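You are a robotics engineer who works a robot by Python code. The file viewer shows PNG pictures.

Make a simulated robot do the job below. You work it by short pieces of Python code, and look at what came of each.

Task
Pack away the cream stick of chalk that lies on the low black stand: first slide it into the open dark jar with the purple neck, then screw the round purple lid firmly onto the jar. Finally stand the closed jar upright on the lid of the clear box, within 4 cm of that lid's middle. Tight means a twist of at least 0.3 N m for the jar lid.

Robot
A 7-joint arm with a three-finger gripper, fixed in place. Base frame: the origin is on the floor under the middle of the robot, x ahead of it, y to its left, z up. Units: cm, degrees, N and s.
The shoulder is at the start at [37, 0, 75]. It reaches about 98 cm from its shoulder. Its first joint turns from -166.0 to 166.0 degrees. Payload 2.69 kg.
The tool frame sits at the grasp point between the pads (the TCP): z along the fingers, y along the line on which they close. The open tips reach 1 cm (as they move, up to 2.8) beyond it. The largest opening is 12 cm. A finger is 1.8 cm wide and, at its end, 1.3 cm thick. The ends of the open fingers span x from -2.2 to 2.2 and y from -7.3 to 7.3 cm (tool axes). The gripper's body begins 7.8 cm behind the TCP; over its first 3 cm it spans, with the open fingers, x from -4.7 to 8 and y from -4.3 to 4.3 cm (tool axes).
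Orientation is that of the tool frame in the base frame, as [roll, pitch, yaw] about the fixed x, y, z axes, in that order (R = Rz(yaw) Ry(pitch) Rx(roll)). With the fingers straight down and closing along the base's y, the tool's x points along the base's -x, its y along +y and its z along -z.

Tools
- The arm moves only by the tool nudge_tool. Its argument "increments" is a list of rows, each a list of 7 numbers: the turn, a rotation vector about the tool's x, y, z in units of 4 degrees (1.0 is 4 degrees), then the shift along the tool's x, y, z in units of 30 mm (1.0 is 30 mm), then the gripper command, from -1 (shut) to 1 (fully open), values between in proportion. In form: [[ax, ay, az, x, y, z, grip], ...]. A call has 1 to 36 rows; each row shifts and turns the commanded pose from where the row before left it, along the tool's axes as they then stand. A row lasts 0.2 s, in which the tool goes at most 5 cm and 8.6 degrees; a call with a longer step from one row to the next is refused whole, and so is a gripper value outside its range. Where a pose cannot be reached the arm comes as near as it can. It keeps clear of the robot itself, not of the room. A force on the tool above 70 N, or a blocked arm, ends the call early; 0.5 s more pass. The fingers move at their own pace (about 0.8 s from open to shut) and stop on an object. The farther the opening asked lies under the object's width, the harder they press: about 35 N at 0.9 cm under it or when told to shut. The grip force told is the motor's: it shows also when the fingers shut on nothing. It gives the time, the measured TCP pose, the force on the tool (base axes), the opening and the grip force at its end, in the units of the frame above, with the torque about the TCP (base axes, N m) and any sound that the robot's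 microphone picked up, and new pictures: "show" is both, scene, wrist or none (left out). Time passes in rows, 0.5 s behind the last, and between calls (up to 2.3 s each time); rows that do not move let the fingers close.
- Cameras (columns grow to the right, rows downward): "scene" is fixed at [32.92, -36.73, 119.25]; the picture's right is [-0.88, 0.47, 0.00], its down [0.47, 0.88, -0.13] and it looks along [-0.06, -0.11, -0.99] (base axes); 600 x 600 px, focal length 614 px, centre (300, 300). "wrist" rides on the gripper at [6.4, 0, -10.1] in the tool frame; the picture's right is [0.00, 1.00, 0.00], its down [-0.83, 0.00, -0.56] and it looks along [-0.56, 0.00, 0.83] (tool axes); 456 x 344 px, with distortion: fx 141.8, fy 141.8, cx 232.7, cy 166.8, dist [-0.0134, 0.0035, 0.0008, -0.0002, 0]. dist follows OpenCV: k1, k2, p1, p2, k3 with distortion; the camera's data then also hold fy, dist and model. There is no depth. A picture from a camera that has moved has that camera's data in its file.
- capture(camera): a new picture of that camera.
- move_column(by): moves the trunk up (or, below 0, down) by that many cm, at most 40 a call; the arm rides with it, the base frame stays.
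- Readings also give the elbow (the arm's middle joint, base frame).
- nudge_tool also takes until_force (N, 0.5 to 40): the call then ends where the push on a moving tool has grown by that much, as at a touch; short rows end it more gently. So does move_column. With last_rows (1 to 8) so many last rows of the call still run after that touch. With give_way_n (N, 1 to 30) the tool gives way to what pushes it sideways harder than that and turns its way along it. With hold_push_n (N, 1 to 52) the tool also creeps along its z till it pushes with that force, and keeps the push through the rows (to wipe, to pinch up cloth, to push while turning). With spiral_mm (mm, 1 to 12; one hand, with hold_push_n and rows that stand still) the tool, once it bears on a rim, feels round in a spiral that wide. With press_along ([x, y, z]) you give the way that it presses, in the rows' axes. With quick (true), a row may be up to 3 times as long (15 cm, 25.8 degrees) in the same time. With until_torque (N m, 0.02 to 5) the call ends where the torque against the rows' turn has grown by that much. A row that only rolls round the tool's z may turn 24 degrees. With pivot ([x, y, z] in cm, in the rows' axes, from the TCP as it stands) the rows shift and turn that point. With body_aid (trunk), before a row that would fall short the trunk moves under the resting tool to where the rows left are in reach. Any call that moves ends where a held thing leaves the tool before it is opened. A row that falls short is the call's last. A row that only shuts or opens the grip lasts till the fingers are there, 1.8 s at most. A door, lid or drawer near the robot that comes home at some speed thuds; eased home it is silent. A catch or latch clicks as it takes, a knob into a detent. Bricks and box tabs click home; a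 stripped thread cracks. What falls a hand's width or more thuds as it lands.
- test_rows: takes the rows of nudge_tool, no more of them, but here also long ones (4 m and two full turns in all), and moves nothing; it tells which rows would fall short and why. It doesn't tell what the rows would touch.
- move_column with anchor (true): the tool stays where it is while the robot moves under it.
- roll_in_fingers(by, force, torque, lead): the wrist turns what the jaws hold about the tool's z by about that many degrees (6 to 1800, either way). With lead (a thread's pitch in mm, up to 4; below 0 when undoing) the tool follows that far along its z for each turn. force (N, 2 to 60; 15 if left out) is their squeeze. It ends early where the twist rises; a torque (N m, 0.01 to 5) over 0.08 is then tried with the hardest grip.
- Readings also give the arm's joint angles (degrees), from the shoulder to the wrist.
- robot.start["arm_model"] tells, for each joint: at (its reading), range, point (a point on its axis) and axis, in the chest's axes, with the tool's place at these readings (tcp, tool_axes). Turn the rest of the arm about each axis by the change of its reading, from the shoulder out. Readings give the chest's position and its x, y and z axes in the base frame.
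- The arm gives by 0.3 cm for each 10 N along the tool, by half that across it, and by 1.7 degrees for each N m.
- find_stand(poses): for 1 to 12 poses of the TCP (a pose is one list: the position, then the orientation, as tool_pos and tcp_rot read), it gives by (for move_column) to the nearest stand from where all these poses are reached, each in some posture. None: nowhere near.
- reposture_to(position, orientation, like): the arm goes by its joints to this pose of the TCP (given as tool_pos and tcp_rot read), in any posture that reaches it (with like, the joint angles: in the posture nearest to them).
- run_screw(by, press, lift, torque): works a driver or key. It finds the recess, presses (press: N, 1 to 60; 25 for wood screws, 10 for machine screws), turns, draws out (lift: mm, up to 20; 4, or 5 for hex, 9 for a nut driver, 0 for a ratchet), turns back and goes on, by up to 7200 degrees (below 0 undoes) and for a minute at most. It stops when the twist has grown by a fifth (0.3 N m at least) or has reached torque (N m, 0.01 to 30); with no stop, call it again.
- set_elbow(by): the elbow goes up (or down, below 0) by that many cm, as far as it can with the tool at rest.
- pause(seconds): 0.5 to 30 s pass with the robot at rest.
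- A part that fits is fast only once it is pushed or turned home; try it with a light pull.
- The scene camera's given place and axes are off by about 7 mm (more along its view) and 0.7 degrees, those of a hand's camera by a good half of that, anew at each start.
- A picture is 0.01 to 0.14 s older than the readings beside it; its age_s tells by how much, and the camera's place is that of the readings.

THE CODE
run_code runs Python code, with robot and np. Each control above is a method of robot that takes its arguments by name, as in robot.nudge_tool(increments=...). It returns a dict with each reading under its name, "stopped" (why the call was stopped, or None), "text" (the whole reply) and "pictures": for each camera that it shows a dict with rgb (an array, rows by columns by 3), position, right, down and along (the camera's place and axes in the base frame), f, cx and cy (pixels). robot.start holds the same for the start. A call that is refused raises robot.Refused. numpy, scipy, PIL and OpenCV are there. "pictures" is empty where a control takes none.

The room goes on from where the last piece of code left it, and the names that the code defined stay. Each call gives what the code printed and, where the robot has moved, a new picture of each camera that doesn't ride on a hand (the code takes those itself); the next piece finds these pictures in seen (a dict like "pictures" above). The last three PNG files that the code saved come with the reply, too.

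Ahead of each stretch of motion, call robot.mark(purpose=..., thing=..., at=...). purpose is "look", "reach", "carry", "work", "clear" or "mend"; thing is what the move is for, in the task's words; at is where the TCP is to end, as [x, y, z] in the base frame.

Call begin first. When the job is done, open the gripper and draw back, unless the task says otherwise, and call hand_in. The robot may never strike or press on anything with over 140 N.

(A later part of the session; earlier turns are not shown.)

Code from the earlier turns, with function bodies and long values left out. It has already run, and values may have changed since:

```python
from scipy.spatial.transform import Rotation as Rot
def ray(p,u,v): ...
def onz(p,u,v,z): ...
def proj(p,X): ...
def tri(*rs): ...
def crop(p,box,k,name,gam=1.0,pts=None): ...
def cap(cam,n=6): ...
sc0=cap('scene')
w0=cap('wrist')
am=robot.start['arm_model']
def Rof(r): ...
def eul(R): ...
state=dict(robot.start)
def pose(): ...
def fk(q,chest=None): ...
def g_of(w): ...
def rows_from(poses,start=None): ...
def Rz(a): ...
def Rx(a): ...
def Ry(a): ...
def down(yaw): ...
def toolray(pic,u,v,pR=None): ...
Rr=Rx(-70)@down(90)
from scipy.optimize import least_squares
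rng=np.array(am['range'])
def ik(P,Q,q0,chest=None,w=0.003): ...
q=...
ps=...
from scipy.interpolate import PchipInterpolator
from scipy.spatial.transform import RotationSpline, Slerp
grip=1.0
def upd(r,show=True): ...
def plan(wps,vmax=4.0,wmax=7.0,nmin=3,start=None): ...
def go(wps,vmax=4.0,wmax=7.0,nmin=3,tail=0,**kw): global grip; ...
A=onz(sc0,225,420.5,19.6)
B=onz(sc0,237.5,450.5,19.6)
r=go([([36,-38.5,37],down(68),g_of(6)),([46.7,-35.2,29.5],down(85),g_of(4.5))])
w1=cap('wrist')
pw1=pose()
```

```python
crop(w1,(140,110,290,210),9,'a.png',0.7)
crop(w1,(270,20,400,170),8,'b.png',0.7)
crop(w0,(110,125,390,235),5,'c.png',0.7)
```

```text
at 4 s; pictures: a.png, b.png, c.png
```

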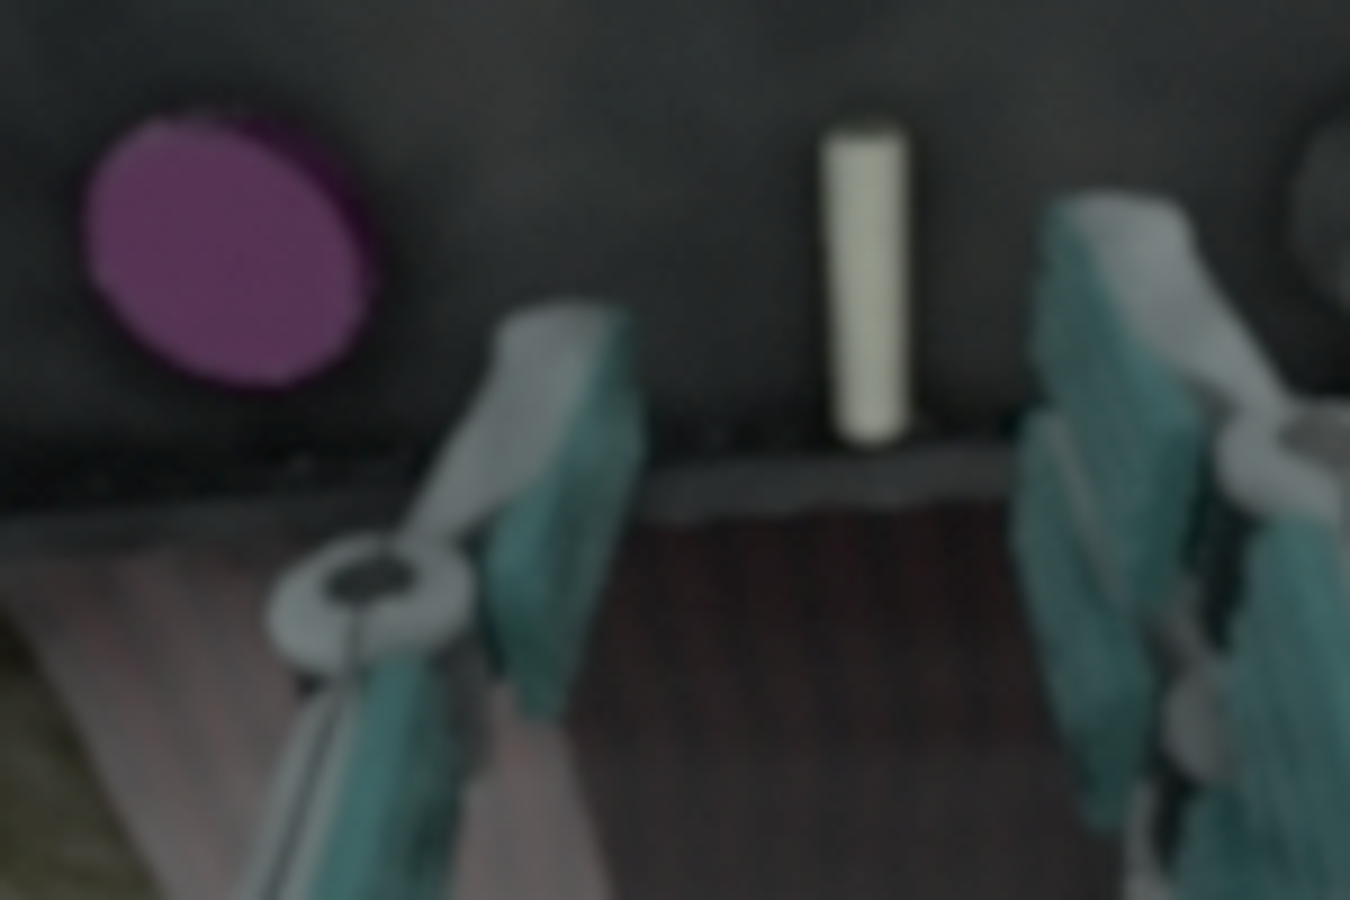

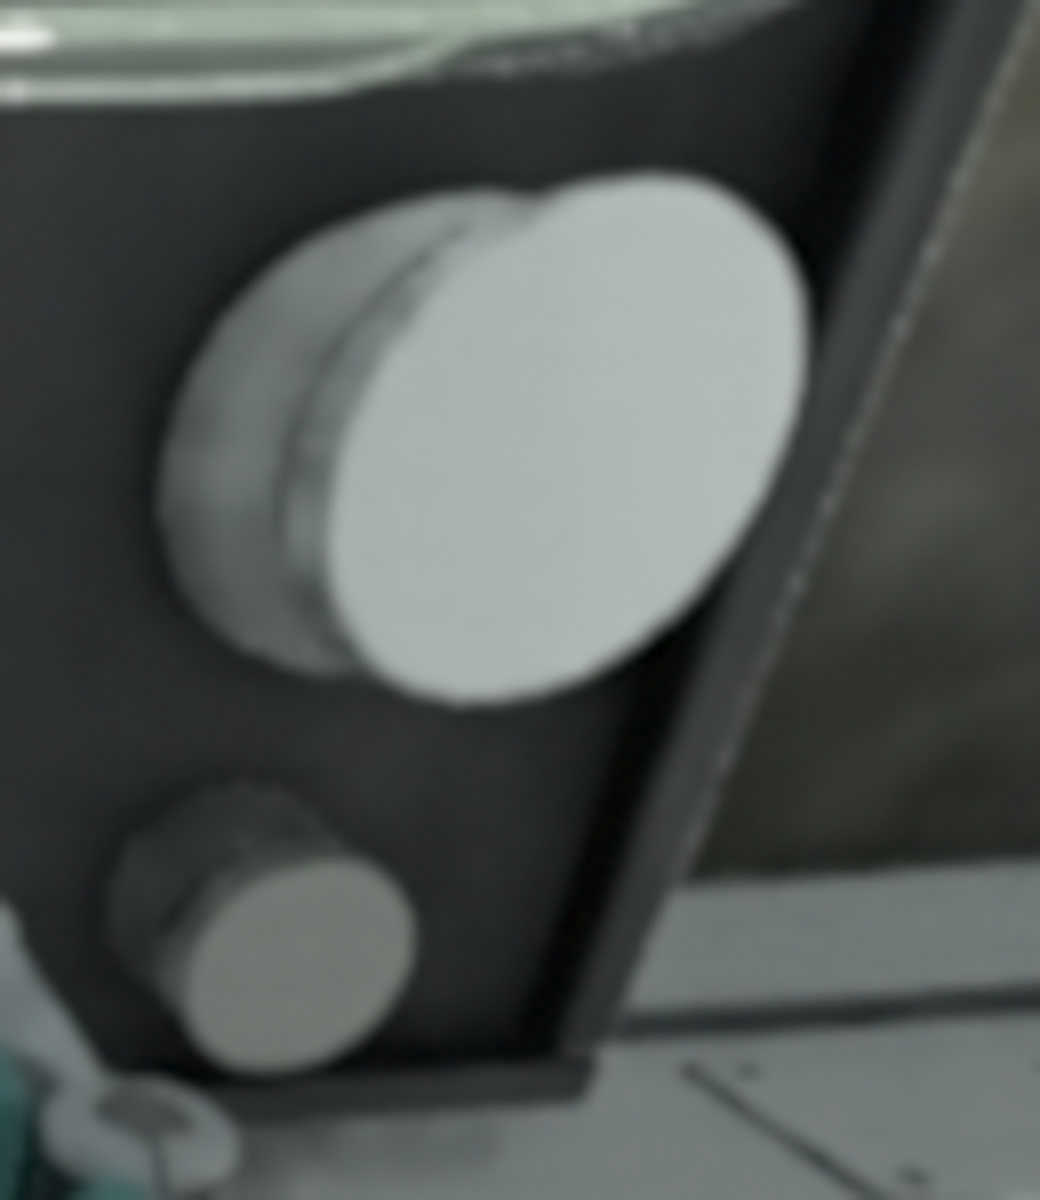

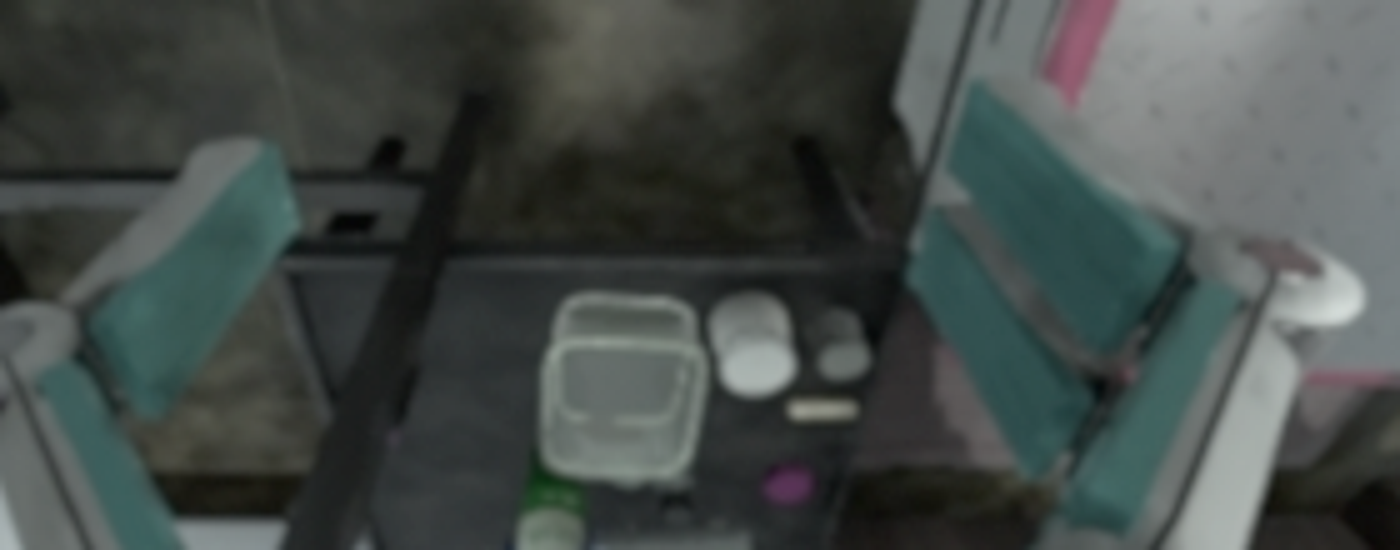

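```python
from scipy.ndimage import map_coordinates, gaussian_filter
def circ(c,r,a): return np.stack([c[0]+r*np.cos(a),c[1]+r*np.sin(a),np.full(len(a),c[2])],1)
def edges(p,c,r,feat,angs=None,w=3.0,sign=-1):
    a=np.radians(np.arange(0,360,8.)) if angs is None else np.radians(angs)
    q=proj(p,circ(c,r,a));t=proj(p,circ(c,r,a+.01))-q;n=np.stack([t[:,1],-t[:,0]],1);n/=np.linalg.norm(n,axis=1)[:,None]
    n*=np.sign(((proj(p,circ(c,r*1.05,a))-q)*n).sum(1))[:,None]
    I=gaussian_filter(feat(p['rgb'].astype(float)),.5);s=np.arange(-w,w+.01,.1);out=[]
    for qq,nn in zip(q,n):
        v=map_coordinates(I,[qq[1]+s*nn[1],qq[0]+s*nn[0]],order=3,mode='nearest');g=sign*np.gradient(v) if sign else np.abs(np.gradient(v))
        i=g.argmax()
        if 0<i<len(s)-1: out.append(qq+s[i]*nn)
    return np.array(out)
def fitc(p,pts,z):
    X=np.array([onz(p,u,v,z)[:2] for u,v in pts])
    r=least_squares(lambda x:np.linalg.norm(X-x[:2],axis=1)-x[2],np.r_[X.mean(0),2],loss='soft_l1',f_scale=.04)
    return np.r_[r.x[:2],z],r.x[2],np.std(r.fun)
def findc(p,c,r,feat,angs=None,sign=-1,ws=(4,2.5,1.5)):
    for w_ in ws:
        e=edges(p,c,r,feat,angs,w_,sign);c,r,sd=fitc(p,e,c[2])
    return c,r,sd,e
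lum=lambda a:a.mean(2)
purp=lambda a:a[...,0]+a[...,2]-1.0*a[...,1]
obs=[]  # (view,name,kind,data)
views={'sc':(sc0,None),'w0':(w0,(np.array(robot.start['tool_pos']),Rof(robot.start['tcp_rot']))),'w1':(w1,pw1)}
for v,n,uv,z,r_,ft in [('sc','lid',(169.3,457),19.6,2.2,purp),('w1','lid',(164.5,138),19.6,2.2,purp),('sc','white',(262.5,365),24.4,2.5,lum),('w1','white',(339.5,77),24.4,2.5,lum),('sc','gray',(277.7,405.5),23,1.75,lum),('w1','gray',(306.7,140.7),23,1.75,lum)]:
    p_=views[v][0];c,rr,sd,e=findc(p_,onz(p_,*uv,z),r_,ft);print(v,n,c,round(rr,2),round(sd,3),len(e));obs.append((v,n,'c',e))
def cen(p,uv,feat,rad):
    I=feat(p['rgb'].astype(float));yy,xx=np.mgrid[:I.shape[0],:I.shape[1]];m=np.hypot(xx-uv[0],yy-uv[1])<rad
    th=(np.percentile(I[m],10)+I[m].max())/2;W=np.clip(I-th,0,(I[m].max()-th)/2)*m;return np.array([(W*xx).sum(),(W*yy).sum()])/W.sum()
print(cen(w0,(267.3,221.3),lambda a:a[...,0]+a[...,2]-2*a[...,1],8))
obs+=[('w0','lid','p',(267.4,221.6)),('w0','white','p',(261.2,198.0)),('w0','gray','p',(278.2,196.5)),
('sc','k2','p',(130+1222/6-.5,380+172/6-.5)),('w1','k2','p',(270+588/8-.5,20+1100/8-.5)),
('sc','cA','p',(130+572/6-.5,380+243/6-.5)),('w1','cA','p',(140+864/9-.5,110+134/9-.5)),('w0','cA','p',(150+823/7-.5,130+541/7-.5)),
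('sc','cB','p',(130+650/6-.5,380+425/6-.5)),('w1','cB','p',(140+872/9-.5,110+443/9-.5)),('w0','cB','p',(150+922/7-.5,130+541/7-.5))]
def corr(v,x):
    p_,pr=views[v];q=dict(p_);B=np.stack([p_['right'],p_['down'],p_['along']],1)
    d=x[:6] if pr is None else x[6:12]
    B2=B@Rot.from_rotvec(np.radians(d[3:])).as_matrix()
    q['position']=np.array(p_['position'])+B@d[:3];q['right'],q['down'],q['along']=B2.T;return q
init={'lid':[57,-35.2,19.6,2.2],'white':[37,-41,24.4,2.5],'gray':[38,-34,23,1.75],'k2':[30.7,-30.5,20,0],'cA':[46.6,-36.3,20,0],'cB':[46.9,-31,20,0]}
def bundle(extra=None,verbose=True):
    names=list(init);x0=np.r_[np.zeros(12),np.ravel([init[n] for n in names])]
    def f(x,rep=False):
        cs={v:corr(v,x) for v in views};res=[x[:12]/np.array([.4,.4,.7,.45,.45,.45,.25,.25,.3,.25,.25,.25])]
        P={n:x[12+4*i:16+4*i] for i,n in enumerate(names)}
        for v,n,k,d in obs:
            c=P[n]
            if k=='p': e=(proj(cs[v],c[:3])[0]-d)/.5
            else:
                key=(v,n,len(d))
                if key not in und:
                    B=np.stack([views[v][0][t] for t in('right','down','along')],1);und[key]=np.array([np.linalg.solve(B,ray(views[v][0],*uv)[1]) for uv in d])
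                q=cs[v];D=und[key]@np.stack([q['right'],q['down'],q['along']]);X=q['position']+D*((c[2]-q['position'][2])/D[:,2])[:,None]
                a=np.arctan2(X[:,1]-c[1],X[:,0]-c[0]);q0=proj(q,circ(c,c[3],a));t=proj(q,circ(c,c[3],a+.01))-q0;t/=np.linalg.norm(t,axis=1)[:,None]
                e=((d-q0)[:,0]*t[:,1]-(d-q0)[:,1]*t[:,0]);e=(e-.7*e.mean())/.25/np.sqrt(len(d)/4)
            res.append(e)
            if rep: print(v,n,k,round(float(np.linalg.norm(e)),2),end='; ')
        res.append((x[12:]-x0[12:])*.01)
        if extra: res.append(extra(x,P,cs))
        return np.concatenate(res)
    r=least_squares(f,x0);C=np.linalg.inv(r.jac.T@r.jac);sd=np.sqrt(np.diag(C))
    if verbose:
        f(r.x,True);print();print('cam',r.x[:12],sd[:12])
        for i,n in enumerate(names): print(n,r.x[12+4*i:16+4*i],sd[12+4*i:15+4*i])
    return r.x,{n:r.x[12+4*i:16+4*i] for i,n in enumerate(names)}
und={}
X,P=bundle()
for v,pts in [('w1',[((140+622/9-.5,110+310/9-.5),-2.275),((140+645/9-.5,110+430/9-.5),-2.275),((140+1050/9-.5,110+203/9-.5),2.275),((140+1033/9-.5,110+350/9-.5),2.275),((140+1025/9-.5,110+412/9-.5),2.275),((140+1010/9-.5,110+530/9-.5),2.275)]),('w0',[((110+276/5-.5,125+142/5-.5),-6),((110+300/5-.5,125+225/5-.5),-6),((110+974/5-.5,125+80/5-.5),6),((110+946/5-.5,125+165/5-.5),6),((110+927/5-.5,125+208/5-.5),6),((110+905/5-.5,125+280/5-.5),6)])]:
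    for uv,y in pts:
        o,d=toolray(corr(v,X),*uv,views[v][1]);z=2.8 if v=='w1' else 1;print(v,o+d*(y-o[1])/d[1],o+d*(z-o[2])/d[2])
```

```text
sc lid [ 57.11 -35.5   19.6 ] 2.09 0.038 45
w1 lid [ 56.93 -34.11  19.6 ] 2.24 0.039 45
sc white [ 36.96 -41.09  24.4 ] 2.64 0.077 45
w1 white [ 36.26 -40.26  24.4 ] 2.53 0.022 44
sc gray [ 38.03 -34.58  23.  ] 1.73 0.039 45
w1 gray [ 37.29 -33.51  23.  ] 1.76 0.019 45
[267.3  221.64]
sc lid c 1.99; w1 lid c 2.3; sc white c 4.24; w1 white c 2.43; sc gray c 2.08; w1 gray c 1.18; w0 lid p 0.73; w0 white p 0.76; w0 gray p 0.91; sc k2 p 0.36; w1 k2 p 0.32; sc cA p 0.85; w1 cA p 0.04; w0 cA p 2.06; sc cB p 0.62; w1 cB p 0.43; w0 cB p 1.15; 
cam [ 0.22 -0.   -0.18 -0.07  0.44 -0.61  0.3  -0.18 -0.13 -0.06  0.28  0.14] [0.35 0.35 0.63 0.22 0.22 0.26 0.18 0.21 0.25 0.19 0.18 0.22]
lid [ 55.97 -34.64  20.54   2.11] [0.21 0.17 0.42]
white [ 36.1  -40.45  24.84   2.5 ] [0.15 0.13 0.34]
gray [ 37.12 -33.91  23.53   1.72] [0.14 0.12 0.35]
k2 [ 29.57 -29.42  20.85   0.  ] [0.17 0.13 0.39]
cA [ 45.67 -35.75  20.52  -0.  ] [0.16 0.14 0.43]
cB [ 45.92 -30.51  20.71   0.  ] [0.16 0.15 0.41]
w1 [ 0.17 -2.27  4.02] [ 0.74 -2.06  2.8 ]
w1 [-1.98 -2.27  4.87] [-0.79 -1.93  2.8 ]
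w1 [2.5  2.27 1.35] [1.97 2.53 2.8 ]
w1 [0.91 2.27 1.49] [0.26 2.51 2.8 ]
w1 [0.13 2.27 1.6 ] [-0.54  2.48  2.8 ]
w1 [-1.53  2.27  1.83] [-2.19  2.44  2.8 ]
w0 [ 0.27 -6.    1.83] [ 0.72 -5.55  1.  ]
w0 [-1.64 -6.    1.82] [-1.07 -5.56  1.  ]
w0 [2.28 6.   0.15] [1.91 6.46 1.  ]
w0 [0.71 6.   0.23] [0.27 6.42 1.  ]
w0 [-0.29  6.    0.43] [-0.67  6.31  1.  ]
w0 [-1.96  6.    0.45] [-2.41  6.29  1.  ]
at 4 s; pictures: none, as the robot has not moved
```

```python
fing=[('w1',(140+622/9-.5,110+310/9-.5),(.82,-2.275,2.75)),('w1',(140+645/9-.5,110+430/9-.5),(-.82,-2.275,2.75)),('w1',(140+1050/9-.5,110+203/9-.5),(2.12,2.275,2.75)),('w1',(140+1033/9-.5,110+350/9-.5),(.48,2.275,2.75)),('w1',(140+1025/9-.5,110+412/9-.5),(-.48,2.275,2.75)),('w1',(140+1010/9-.5,110+530/9-.5),(-2.12,2.275,2.75)),
('w0',(110+276/5-.5,125+142/5-.5),(.82,-6,1)),('w0',(110+300/5-.5,125+225/5-.5),(-.82,-6,1)),('w0',(110+974/5-.5,125+80/5-.5),(2.12,6,1)),('w0',(110+946/5-.5,125+165/5-.5),(.48,6,1)),('w0',(110+927/5-.5,125+208/5-.5),(-.48,6,1)),('w0',(110+905/5-.5,125+280/5-.5),(-2.12,6,1))]
def extra(x,P,cs):
    return np.concatenate([(proj(cs[v],views[v][1][0]+views[v][1][1]@np.array(t))[0]-uv)/1.5 for v,uv,t in fing])
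X,P=bundle(extra)
print(extra(X,P,{v:corr(v,X) for v in views})*1.5)
c1=corr('w1',X)
for z in (19.3,19.6,19.9):
    a=onz(c1,140+822/9-.5,110+150/9-.5,z);b=onz(c1,140+907/9-.5,110+150/9-.5,z);c=onz(c1,140+835/9-.5,110+420/9-.5,z);d=onz(c1,140+909/9-.5,110+420/9-.5,z)
    print(z,(a+b)/2,np.linalg.norm(a-b),(c+d)/2,np.linalg.norm(c-d))
# base of the white jar and lid
pts=[]
for z in (18.5,19.5): pts+=list(proj(c1,circ([*P['lid'][:2],z],P['lid'][3],np.radians(np.arange(0,360,6.)))))+list(proj(c1,circ([*P['gray'][:2],z],P['gray'][3],np.radians(np.arange(0,360,6.)))))+list(proj(c1,circ([*P['white'][:2],z],P['white'][3],np.radians(np.arange(0,360,6.)))))
crop(w1,(140,30,380,170),6,'a.png',0.5,pts)
```

```text
sc lid c 1.98; w1 lid c 2.33; sc white c 4.24; w1 white c 2.48; sc gray c 2.11; w1 gray c 1.25; w0 lid p 0.82; w0 white p 0.55; w0 gray p 1.24; sc k2 p 0.29; w1 k2 p 0.26; sc cA p 0.77; w1 cA p 0.13; w0 cA p 2.13; sc cB p 0.72; w1 cB p 0.62; w0 cB p 1.23; 
cam [ 0.17 -0.07 -0.6  -0.07  0.32 -0.64 -0.02 -0.34 -0.22 -0.25  0.33  0.1 ] [0.35 0.35 0.58 0.21 0.21 0.23 0.06 0.06 0.1  0.16 0.13 0.19]
lid [ 56.3  -34.75  20.48   2.12] [0.12 0.1  0.25]
white [ 36.32 -40.61  24.71   2.52] [0.09 0.05 0.15]
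gray [ 37.34 -34.02  23.43   1.73] [0.07 0.07 0.15]
k2 [ 29.76 -29.52  20.77   0.  ] [0.14 0.11 0.22]
cA [ 45.96 -35.86  20.39   0.  ] [0.07 0.09 0.27]
cB [ 46.2  -30.6   20.61   0.  ] [0.07 0.11 0.25]
[ 0.88  0.68 -0.34  1.6   0.59  0.06  0.85 -0.54  0.88  0.89  1.21  0.67
 -1.47  0.33 -1.65 -1.01 -1.72 -0.6  -1.15 -0.64  0.01 -0.37  0.34 -1.17]
19.3 [ 45.98 -35.26  19.3 ] 1.3715139353216204 [ 46.21 -30.27  19.3 ] 1.3540754199530847
19.6 [ 45.98 -35.36  19.6 ] 1.351303221074964 [ 46.21 -30.44  19.6 ] 1.3341216807483358
19.9 [ 45.98 -35.46  19.9 ] 1.3310925068283155 [ 46.2  -30.61  19.9 ] 1.3141679415435936
at 4 s; pictures: a.png
```

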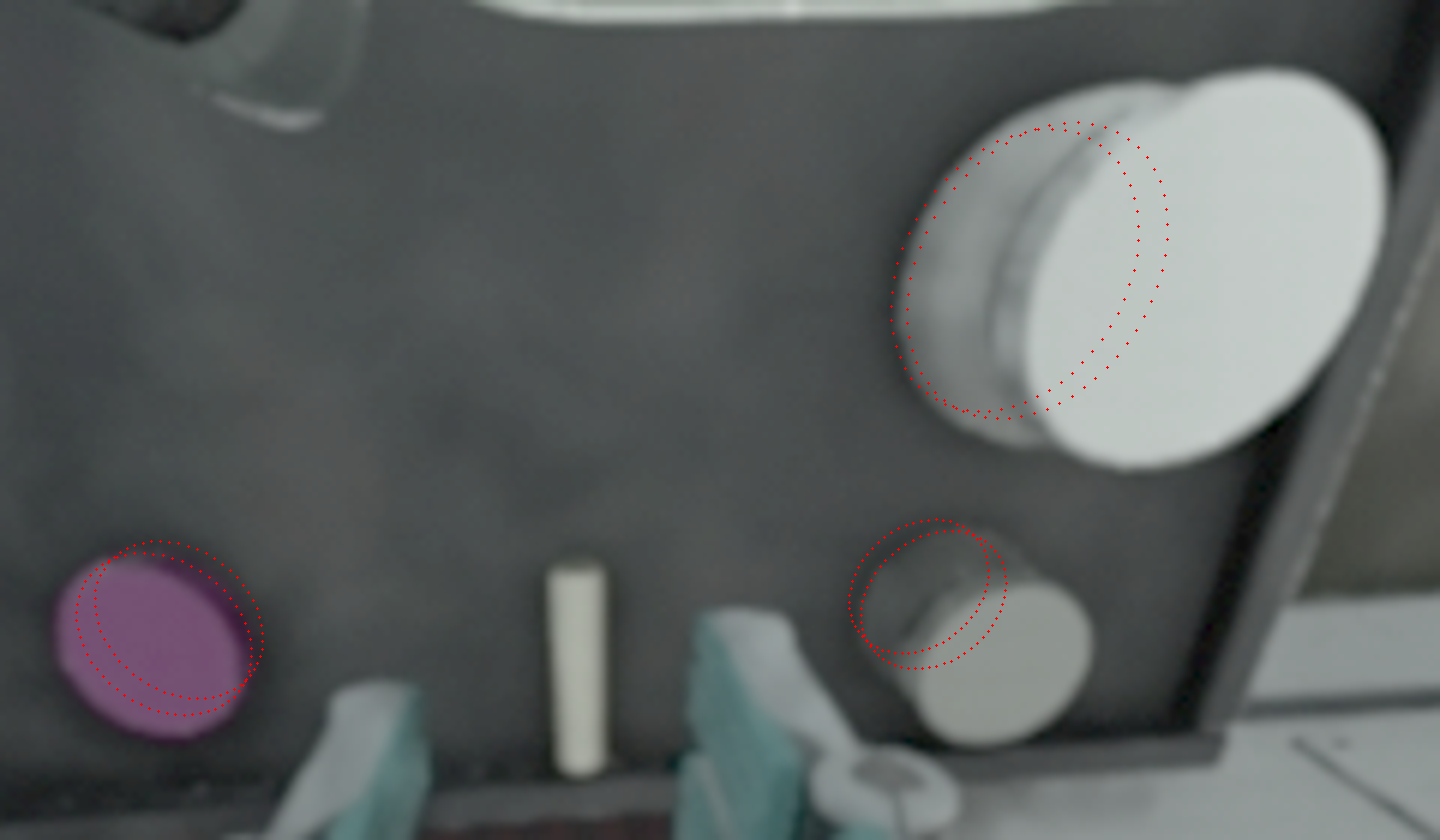

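```python
Rg=Rz(-2.6)@Rx(4)@down(90)
cA=P['cA'][:3].copy();cB=P['cB'][:3].copy();ax=(cB-cA)*[1,1,0];ax/=np.linalg.norm(ax)
gp=cA+ax*1.15;gp[2]=19.95
Tg=gp-Rg[:,2]*2.4;print(Tg)
robot.mark(purpose='reach',thing='cream stick of chalk',at=Tg.round(2).tolist())
r=go([(Tg+[0,0,1.2],Rg,g_of(3.6))],vmax=2)
w2=cap('wrist');views['w2']=(w2,pose())
c2=corr('w2',X)
pts=list(proj(c2,[cA,cB]))
for n in('lid','white','gray'): pts+=list(proj(c2,circ(P[n],P[n][3],np.radians(np.arange(0,360,6.)))))
crop(w2,(70,0,456,220),4,'a.png',0.6,pts)
```

```text
[ 46.   -34.88  22.34]
time_s: 5.8
tool_pos: [46.13, -35.12, 23.46]
tcp_rot: [179.8, 4.1, -92.4]
wrist_force: [-0.2, -0.8, 0.0]
wrist_torque: [0.0, -0.03, -0.01]
opening: 3.57
gripper_force: 0.1
joint angles: [75.6, 74.0, -0.5, 114.0, -21.3, -4.4, -142.1]
elbow: [46.4, -37.49, 81.88]
joints allow a turn about the tool's z of: [360.0, -120.0]
trunk travel left (down, up): [-4.7, 53.9]
chest position: [37.1, -0.09, 74.77]
chest axes: [[1.0, 0.0, -0.0011], [0.0, 1.0, 0.0008], [0.0011, -0.0008, 1.0]]
at 6 s; pictures: scene, a.png
```

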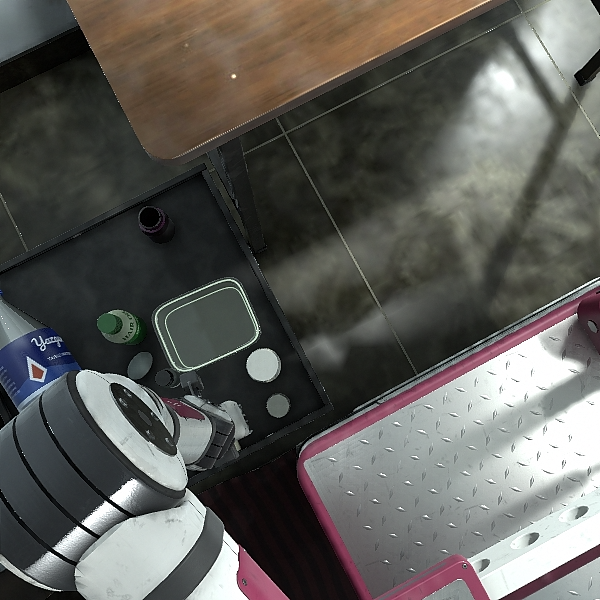

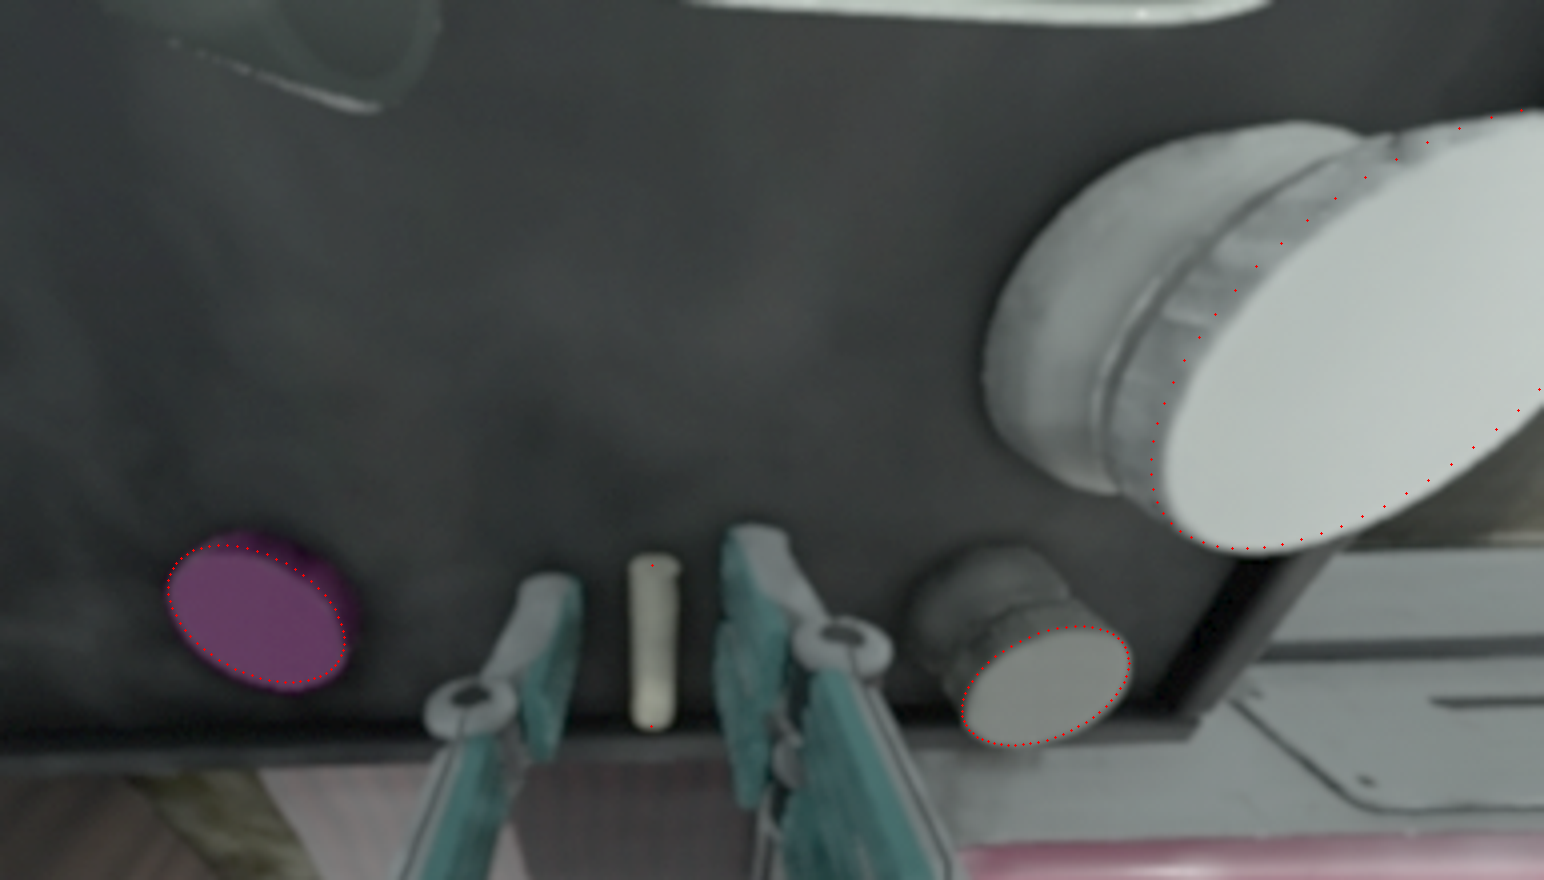

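```python
def addc(v,n,ft,angs=None,sign=-1,ws=(4,2.5,1.5)):
    c,rr,sd,e=findc(corr(v,X),P[n][:3],P[n][3],ft,angs,sign,ws);print(v,n,c,round(rr,2),round(sd,3),len(e));obs.append((v,n,'c',e))
addc('w2','lid',purp);addc('w2','gray',lum)
X,P=bundle(extra)
p,R=pose()
r=go([(p+[0,0.3,-1.15],R,g_of(3.6))],vmax=.4,until_force=3)
```

```text
w2 lid [ 56.38 -34.54  20.48] 2.14 0.027 44
w2 gray [ 37.25 -33.96  23.43] 1.72 0.031 45
sc lid c 2.01; w1 lid c 3.06; sc white c 4.21; w1 white c 2.52; sc gray c 2.14; w1 gray c 1.8; w0 lid p 0.66; w0 white p 0.68; w0 gray p 1.18; sc k2 p 0.12; w1 k2 p 0.11; sc cA p 0.96; w1 cA p 0.39; w0 cA p 2.04; sc cB p 0.88; w1 cB p 0.82; w0 cB p 1.4; w2 lid c 2.66; w2 gray c 2.25; 
cam [ 0.04  0.03  0.26 -0.08  0.35 -0.52 -0.04 -0.37 -0.3  -0.43  0.38  0.25] [0.34 0.34 0.39 0.21 0.21 0.2  0.05 0.05 0.1  0.11 0.11 0.16]
lid [ 56.08 -34.87  20.9    2.08] [0.07 0.08 0.11]
white [ 36.37 -40.63  24.86   2.5 ] [0.07 0.05 0.11]
gray [ 37.4  -34.1   23.65   1.71] [0.05 0.06 0.09]
k2 [ 29.91 -29.63  21.06   0.  ] [0.1  0.09 0.17]
cA [ 45.93 -35.94  20.66   0.  ] [0.07 0.08 0.23]
cB [ 46.17 -30.73  20.9    0.  ] [0.07 0.1  0.2 ]
time_s: 7.0
tool_pos: [46.16, -35.01, 22.93]
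tcp_rot: [179.7, 4.1, -92.4]
wrist_force: [0.0, -0.3, 0.4]
wrist_torque: [0.01, -0.01, 0.02]
opening: 3.57
gripper_force: 0.1
joint angles: [75.4, 74.6, -0.6, 113.6, -21.3, -4.6, -141.9]
elbow: [46.48, -37.52, 81.46]
joints allow a turn about the tool's z of: [360.0, -120.0]
trunk travel left (down, up): [-4.6, 54.0]
chest position: [37.1, -0.09, 74.77]
chest axes: [[1.0, 0.0, -0.0011], [0.0, 1.0, 0.0009], [0.0011, -0.0009, 1.0]]
stopped in row 4: the force on the tool changed by as much as was asked; the commanded pose now lies on the row's line, as far along as the tool got
at 7 s; pictures: scene
```

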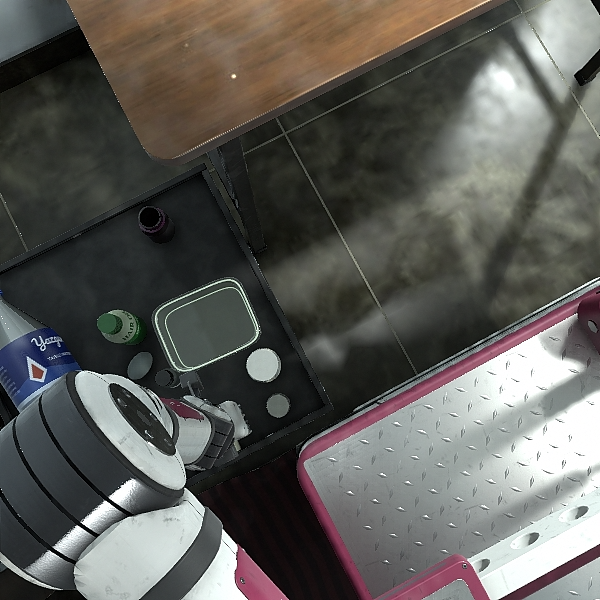

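```python
grip=g_of(0.7)
r=upd(robot.nudge_tool(increments=[[0,0,0,0,0,0,grip]]))
w3=cap('wrist');views['w3']=(w3,pose())
crop(w3,(160,110,310,220),8,'a.png',0.6)
```

```text
time_s: 7.5
tool_pos: [46.06, -34.99, 23.06]
tcp_rot: [179.7, 4.1, -92.4]
wrist_force: [-0.4, 0.0, -0.6]
mean force: [0.02, 0.12, 0.05]
wrist_torque: [0.0, -0.02, 0.0]
opening: 1.06
gripper_force: 13.9
joint angles: [75.4, 74.6, -0.6, 113.6, -21.3, -4.5, -141.9]
elbow: [46.71, -37.51, 81.45]
joints allow a turn about the tool's z of: [360.0, -120.0]
trunk travel left (down, up): [-4.6, 54.0]
chest position: [37.1, -0.09, 74.77]
chest axes: [[1.0, 0.0, -0.0011], [0.0, 1.0, 0.0009], [0.0011, -0.0009, 1.0]]
at 8 s; pictures: scene, a.png
```

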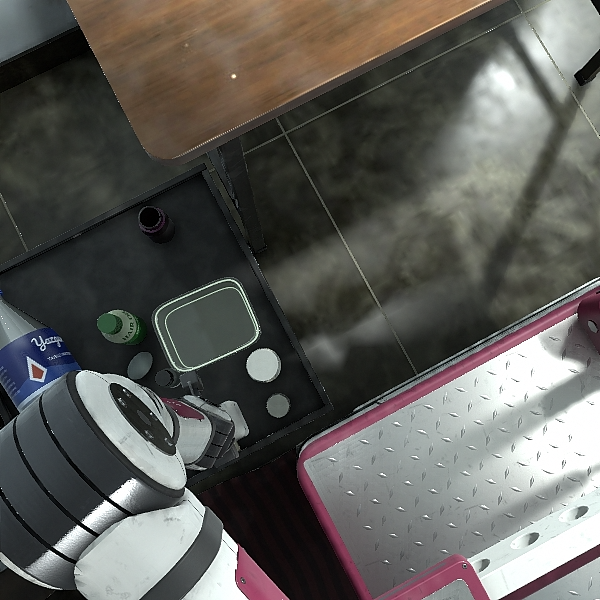

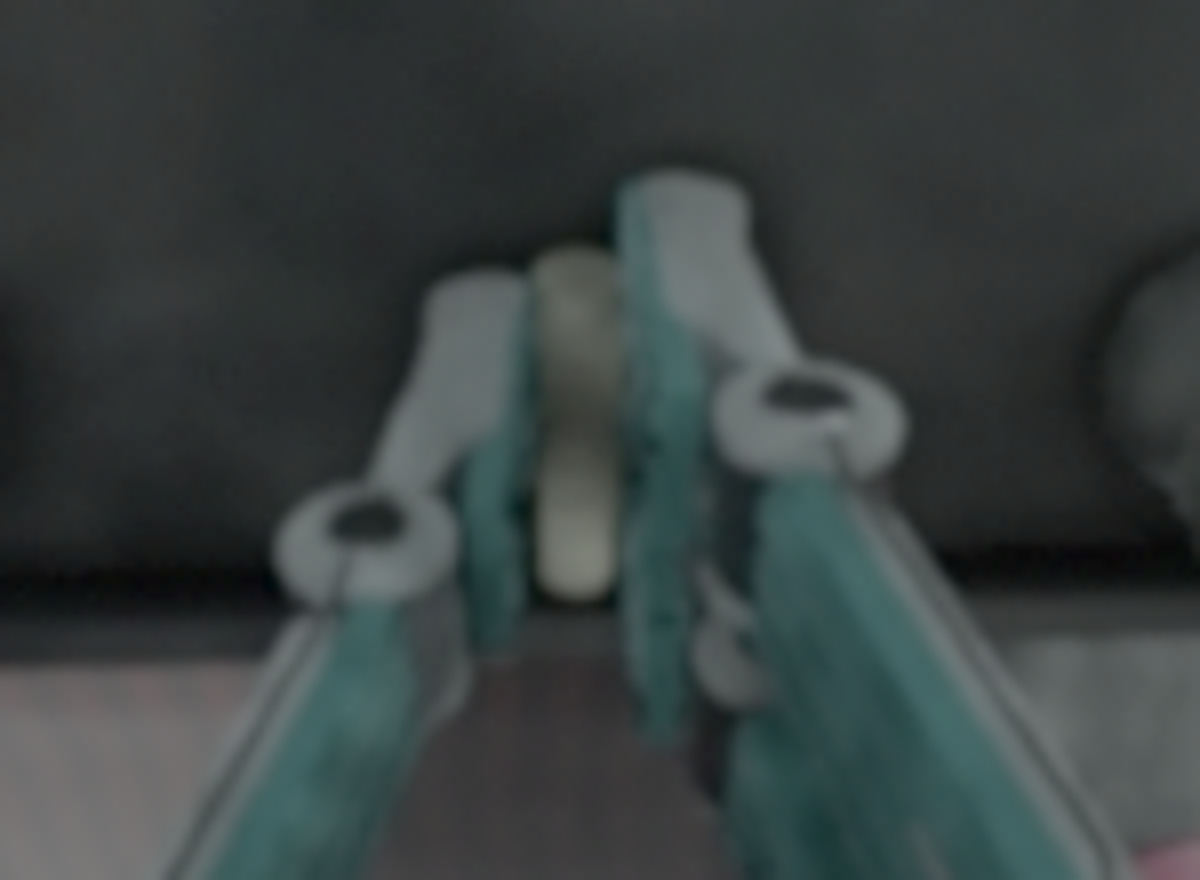

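```python
cs=corr('sc',X)
jb=onz(cs,161.3,229.3,19.9);print(jb,[onz(cs,149.4,216.8,z) for z in (27,28,29)])
Rr=Rx(-79)@down(90)
T1=np.array([jb[0],jb[1]+5.5,36.0])
robot.mark(purpose='carry',thing='cream stick of chalk',at=T1.round(2).tolist())
p,R=pose()
r=go([(p+[-.2,-.5,5],R,grip),([42.5,-44,35.5],Rx(-25)@down(89),grip),(T1,Rr,grip)])
w4=cap('wrist');views['w4']=(w4,pose())
crop(w4,(0,0,456,344),3,'a.png',0.55)
```

```text
[ 41.32 -68.33  19.9 ] [array([ 41.47, -68.67,  27.  ]), array([ 41.38, -68.32,  28.  ]), array([ 41.28, -67.97,  29.  ])]
time_s: 11.1
tool_pos: [41.39, -62.49, 36.31]
tcp_rot: [179.8, -79.0, -89.8]
wrist_force: [0.2, -0.1, 0.2]
wrist_torque: [0.05, 0.01, 0.02]
opening: 1.06
gripper_force: 14.0
joint angles: [60.3, 87.9, -24.1, 102.8, 21.1, -78.3, -153.3]
elbow: [54.79, -34.87, 72.65]
joints allow a turn about the tool's z of: [360.0, -60.0]
trunk travel left (down, up): [-4.6, 54.0]
chest position: [37.03, -0.01, 74.67]
chest axes: [[1.0, 0.0, -0.0011], [0.0, 1.0, 0.0009], [0.0011, -0.0009, 1.0]]
at 11 s; pictures: scene, a.png
```

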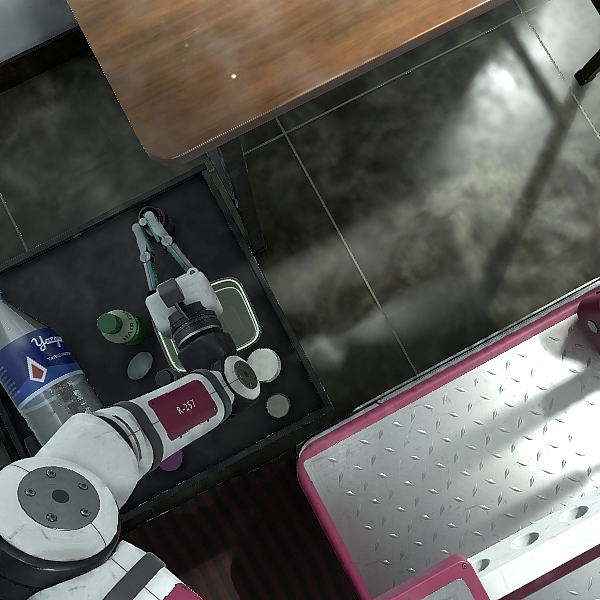

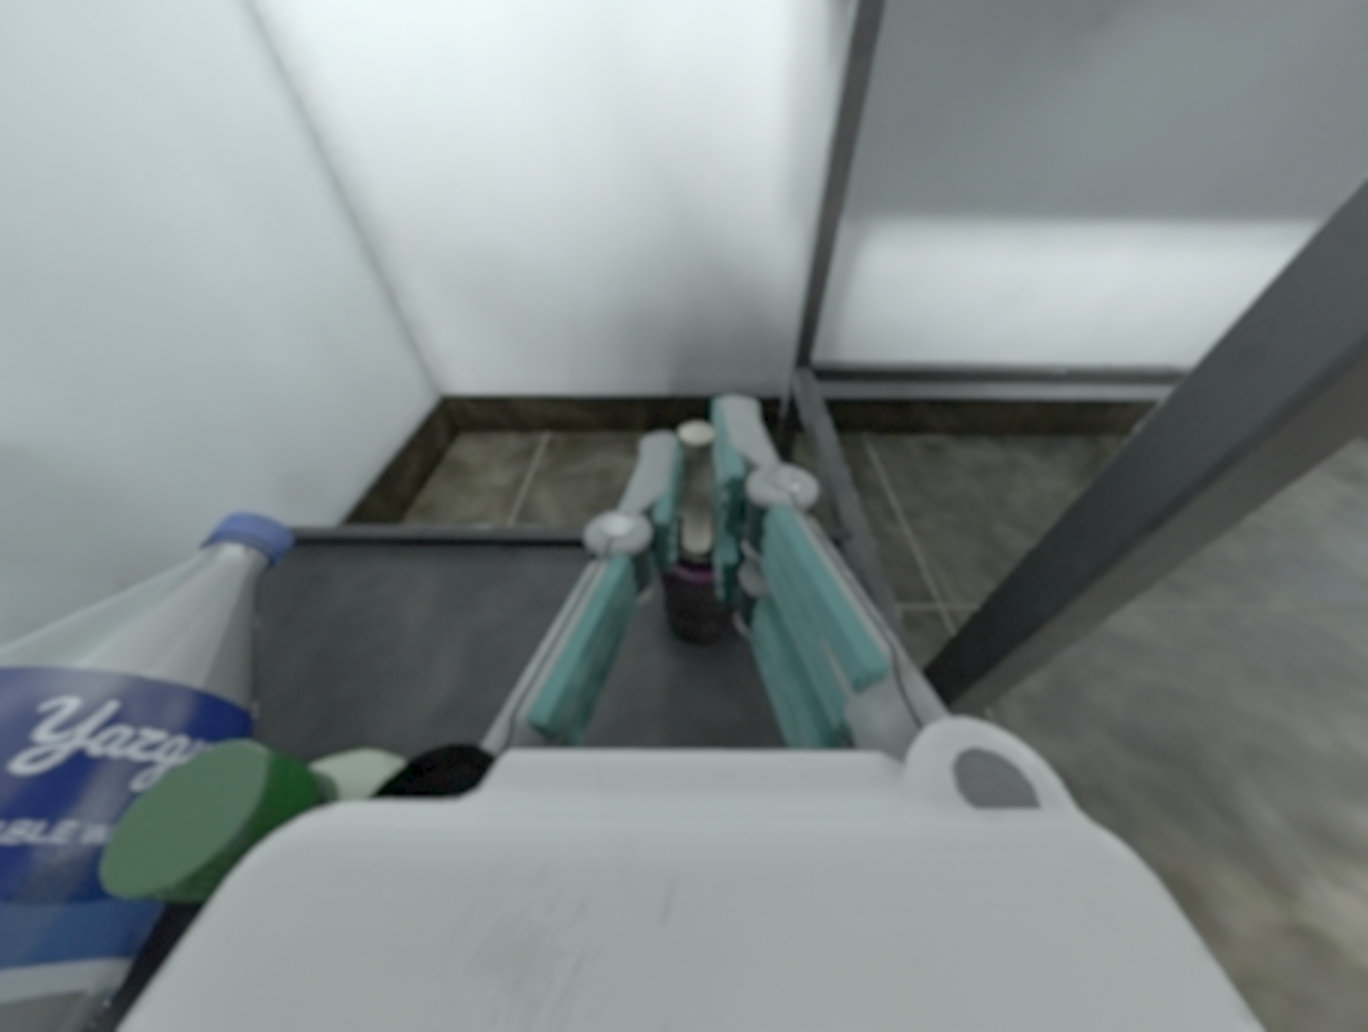

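```python
c4=corr('w4',X);p,R=pose()
A6=np.radians(np.arange(0,360,8.))
pts=list(proj(c4,circ([41.35,-68.32,28],1.8,A6)))+list(proj(c4,circ([41.35,-68.32,19.9],2.05,A6)))
crop(w4,(195,120,275,225),12,'a.png',0.4,pts)
sc4=cap('scene')
p3,R3=views['w3'][1];p3=np.array([46.1,-35.0,23.0])
tA=R3.T@(np.array([46.03,-35.95,20.5])-p3);tB=R3.T@(np.array([46.27,-30.75,20.5])-p3);print(tA,tB,p+R@tA,p+R@tB)
pts=list(proj(cs,[p+R@tA,p+R@tB,p+R@[2.2,.55,2.75],p+R@[.9,-.55,2.75]]))
crop(sc4,(115,190,195,270),12,'b.png',0.6,pts)
pts=list(proj(cs,circ([41.35,-68.32,28],1.8,A6)))+list(proj(cs,circ([41.35,-68.32,19.9],2.05,A6)))
crop(sc0,(130,197,184,251),20,'c.png',0.45,pts)
```

```text
[1.13 0.02 2.43] [-4.06 -0.01  2.8 ] [ 41.37 -65.09  36.95] [ 41.39 -64.46  31.79]
at 11 s; pictures: a.png, b.png, c.png
```

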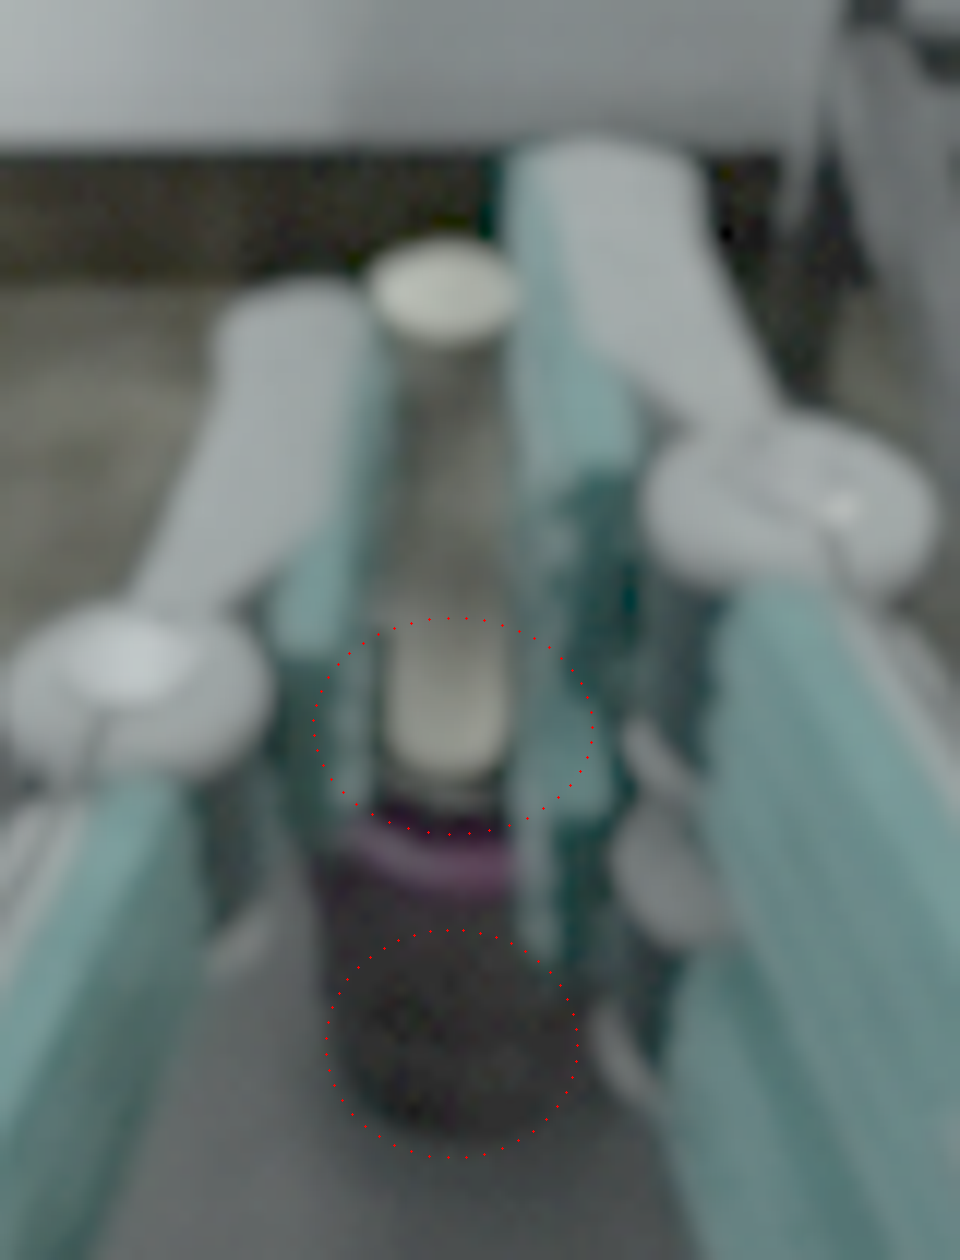

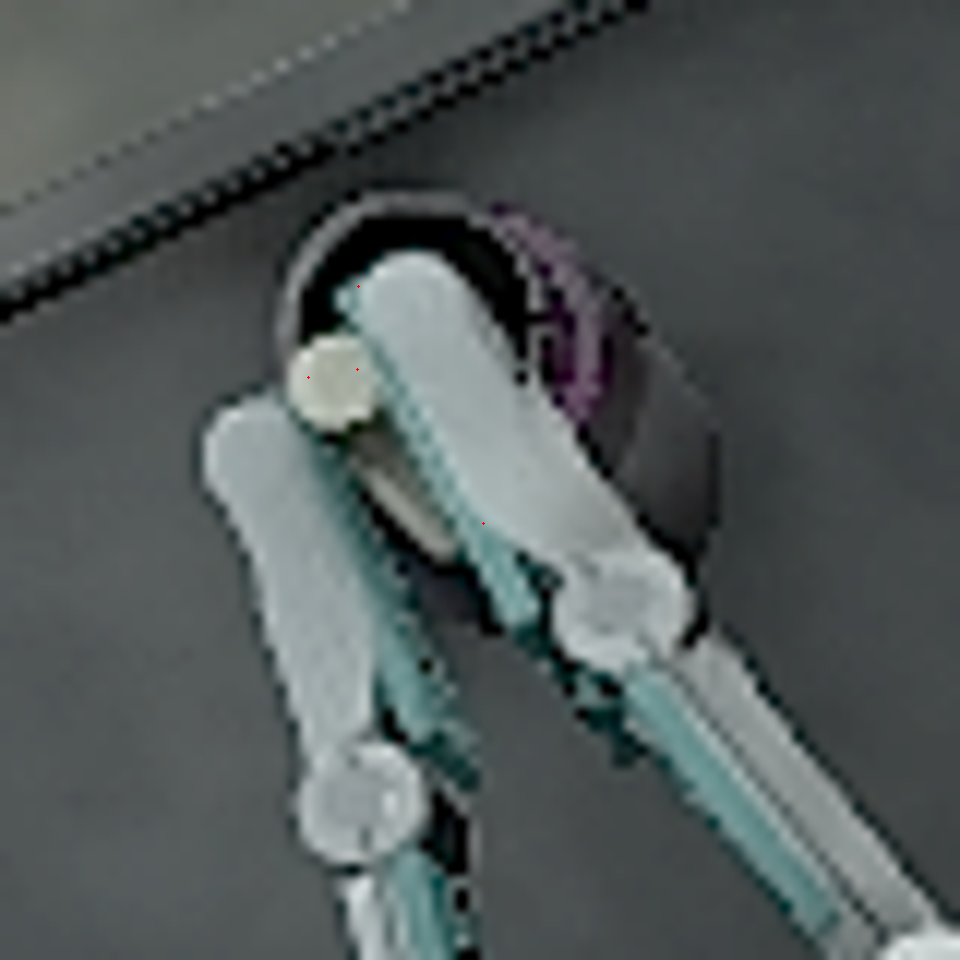

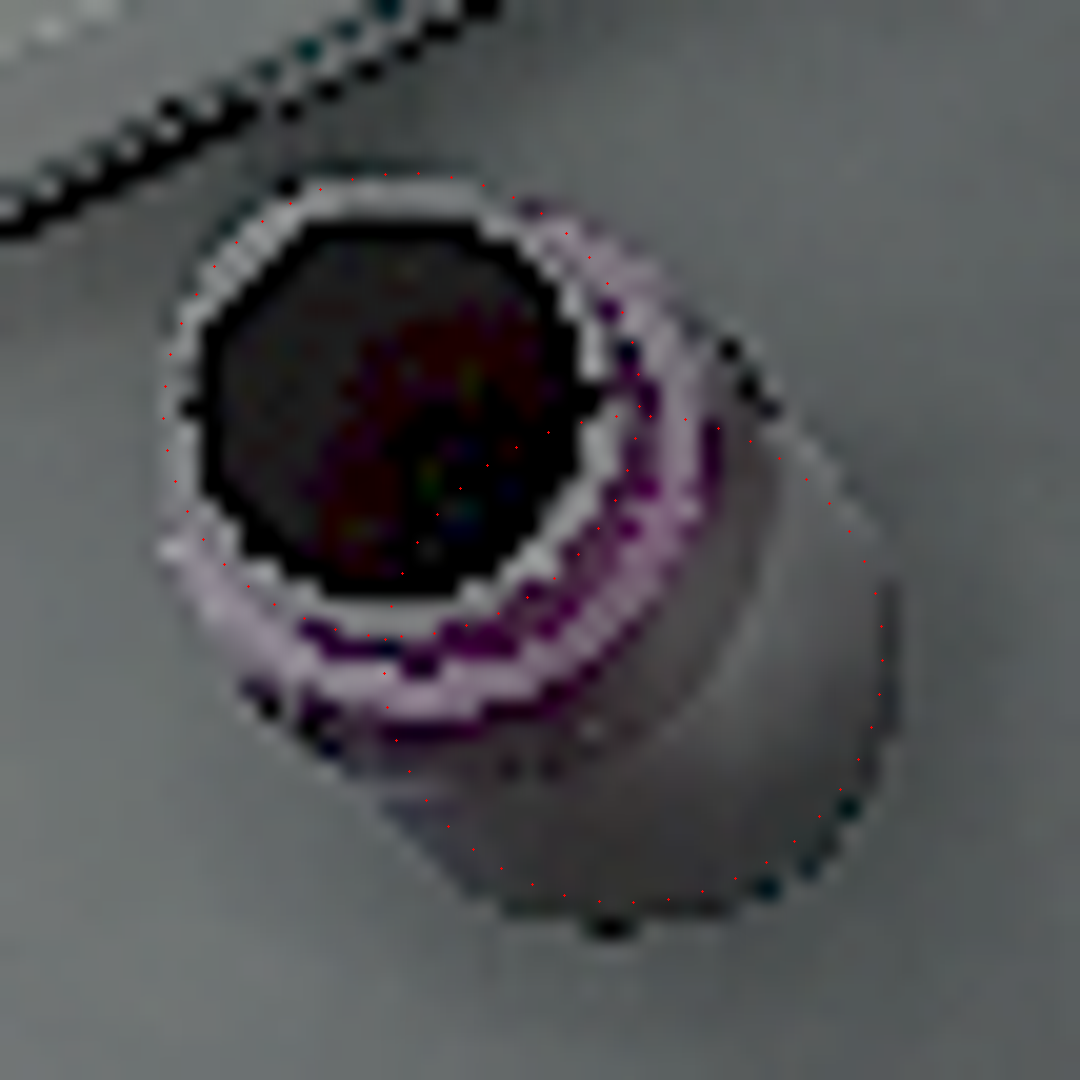

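```python
p,R=pose()
T2=np.array([41.2,-68.35,28.9])-R@tB
robot.mark(purpose='carry',thing='cream stick of chalk',at=(T2-[0,0,2.3]).round(2).tolist())
r=go([(T2+[0,.7,1.4],R,grip),(T2,R,grip)],vmax=1.6)
w5=cap('wrist');views['w5']=(w5,pose());sc5=cap('scene')
c5=corr('w5',X);p,R=pose();print(p+R@tA,p+R@tB)
pts=list(proj(c5,circ([41.2,-68.6,28.2],1.78,A6)))+list(proj(c5,circ([41.2,-68.6,19.9],2.1,A6)))
crop(w5,(195,120,275,225),12,'a.png',0.4,pts)
crop(sc5,(115,180,195,260),12,'b.png',0.5,proj(cs,[p+R@tA,p+R@tB]))
```

```text
time_s: 12.5
tool_pos: [41.09, -66.73, 33.04]
tcp_rot: [-179.9, -78.8, -90.1]
wrist_force: [-0.5, 0.0, -0.6]
wrist_torque: [-0.02, 0.01, -0.01]
opening: 1.06
gripper_force: 13.5
joint angles: [60.7, 93.7, -27.3, 91.3, 22.6, -71.3, -152.3]
elbow: [54.47, -34.72, 68.72]
joints allow a turn about the tool's z of: [360.0, -50.0]
trunk travel left (down, up): [-4.6, 54.0]
chest position: [37.03, -0.01, 74.66]
chest axes: [[1.0, 0.0, -0.0011], [0.0, 1.0, 0.001], [0.0011, -0.001, 1.0]]
[ 41.07 -69.33  33.68] [ 41.1  -68.69  28.51]
at 12 s; pictures: scene, a.png, b.png
```

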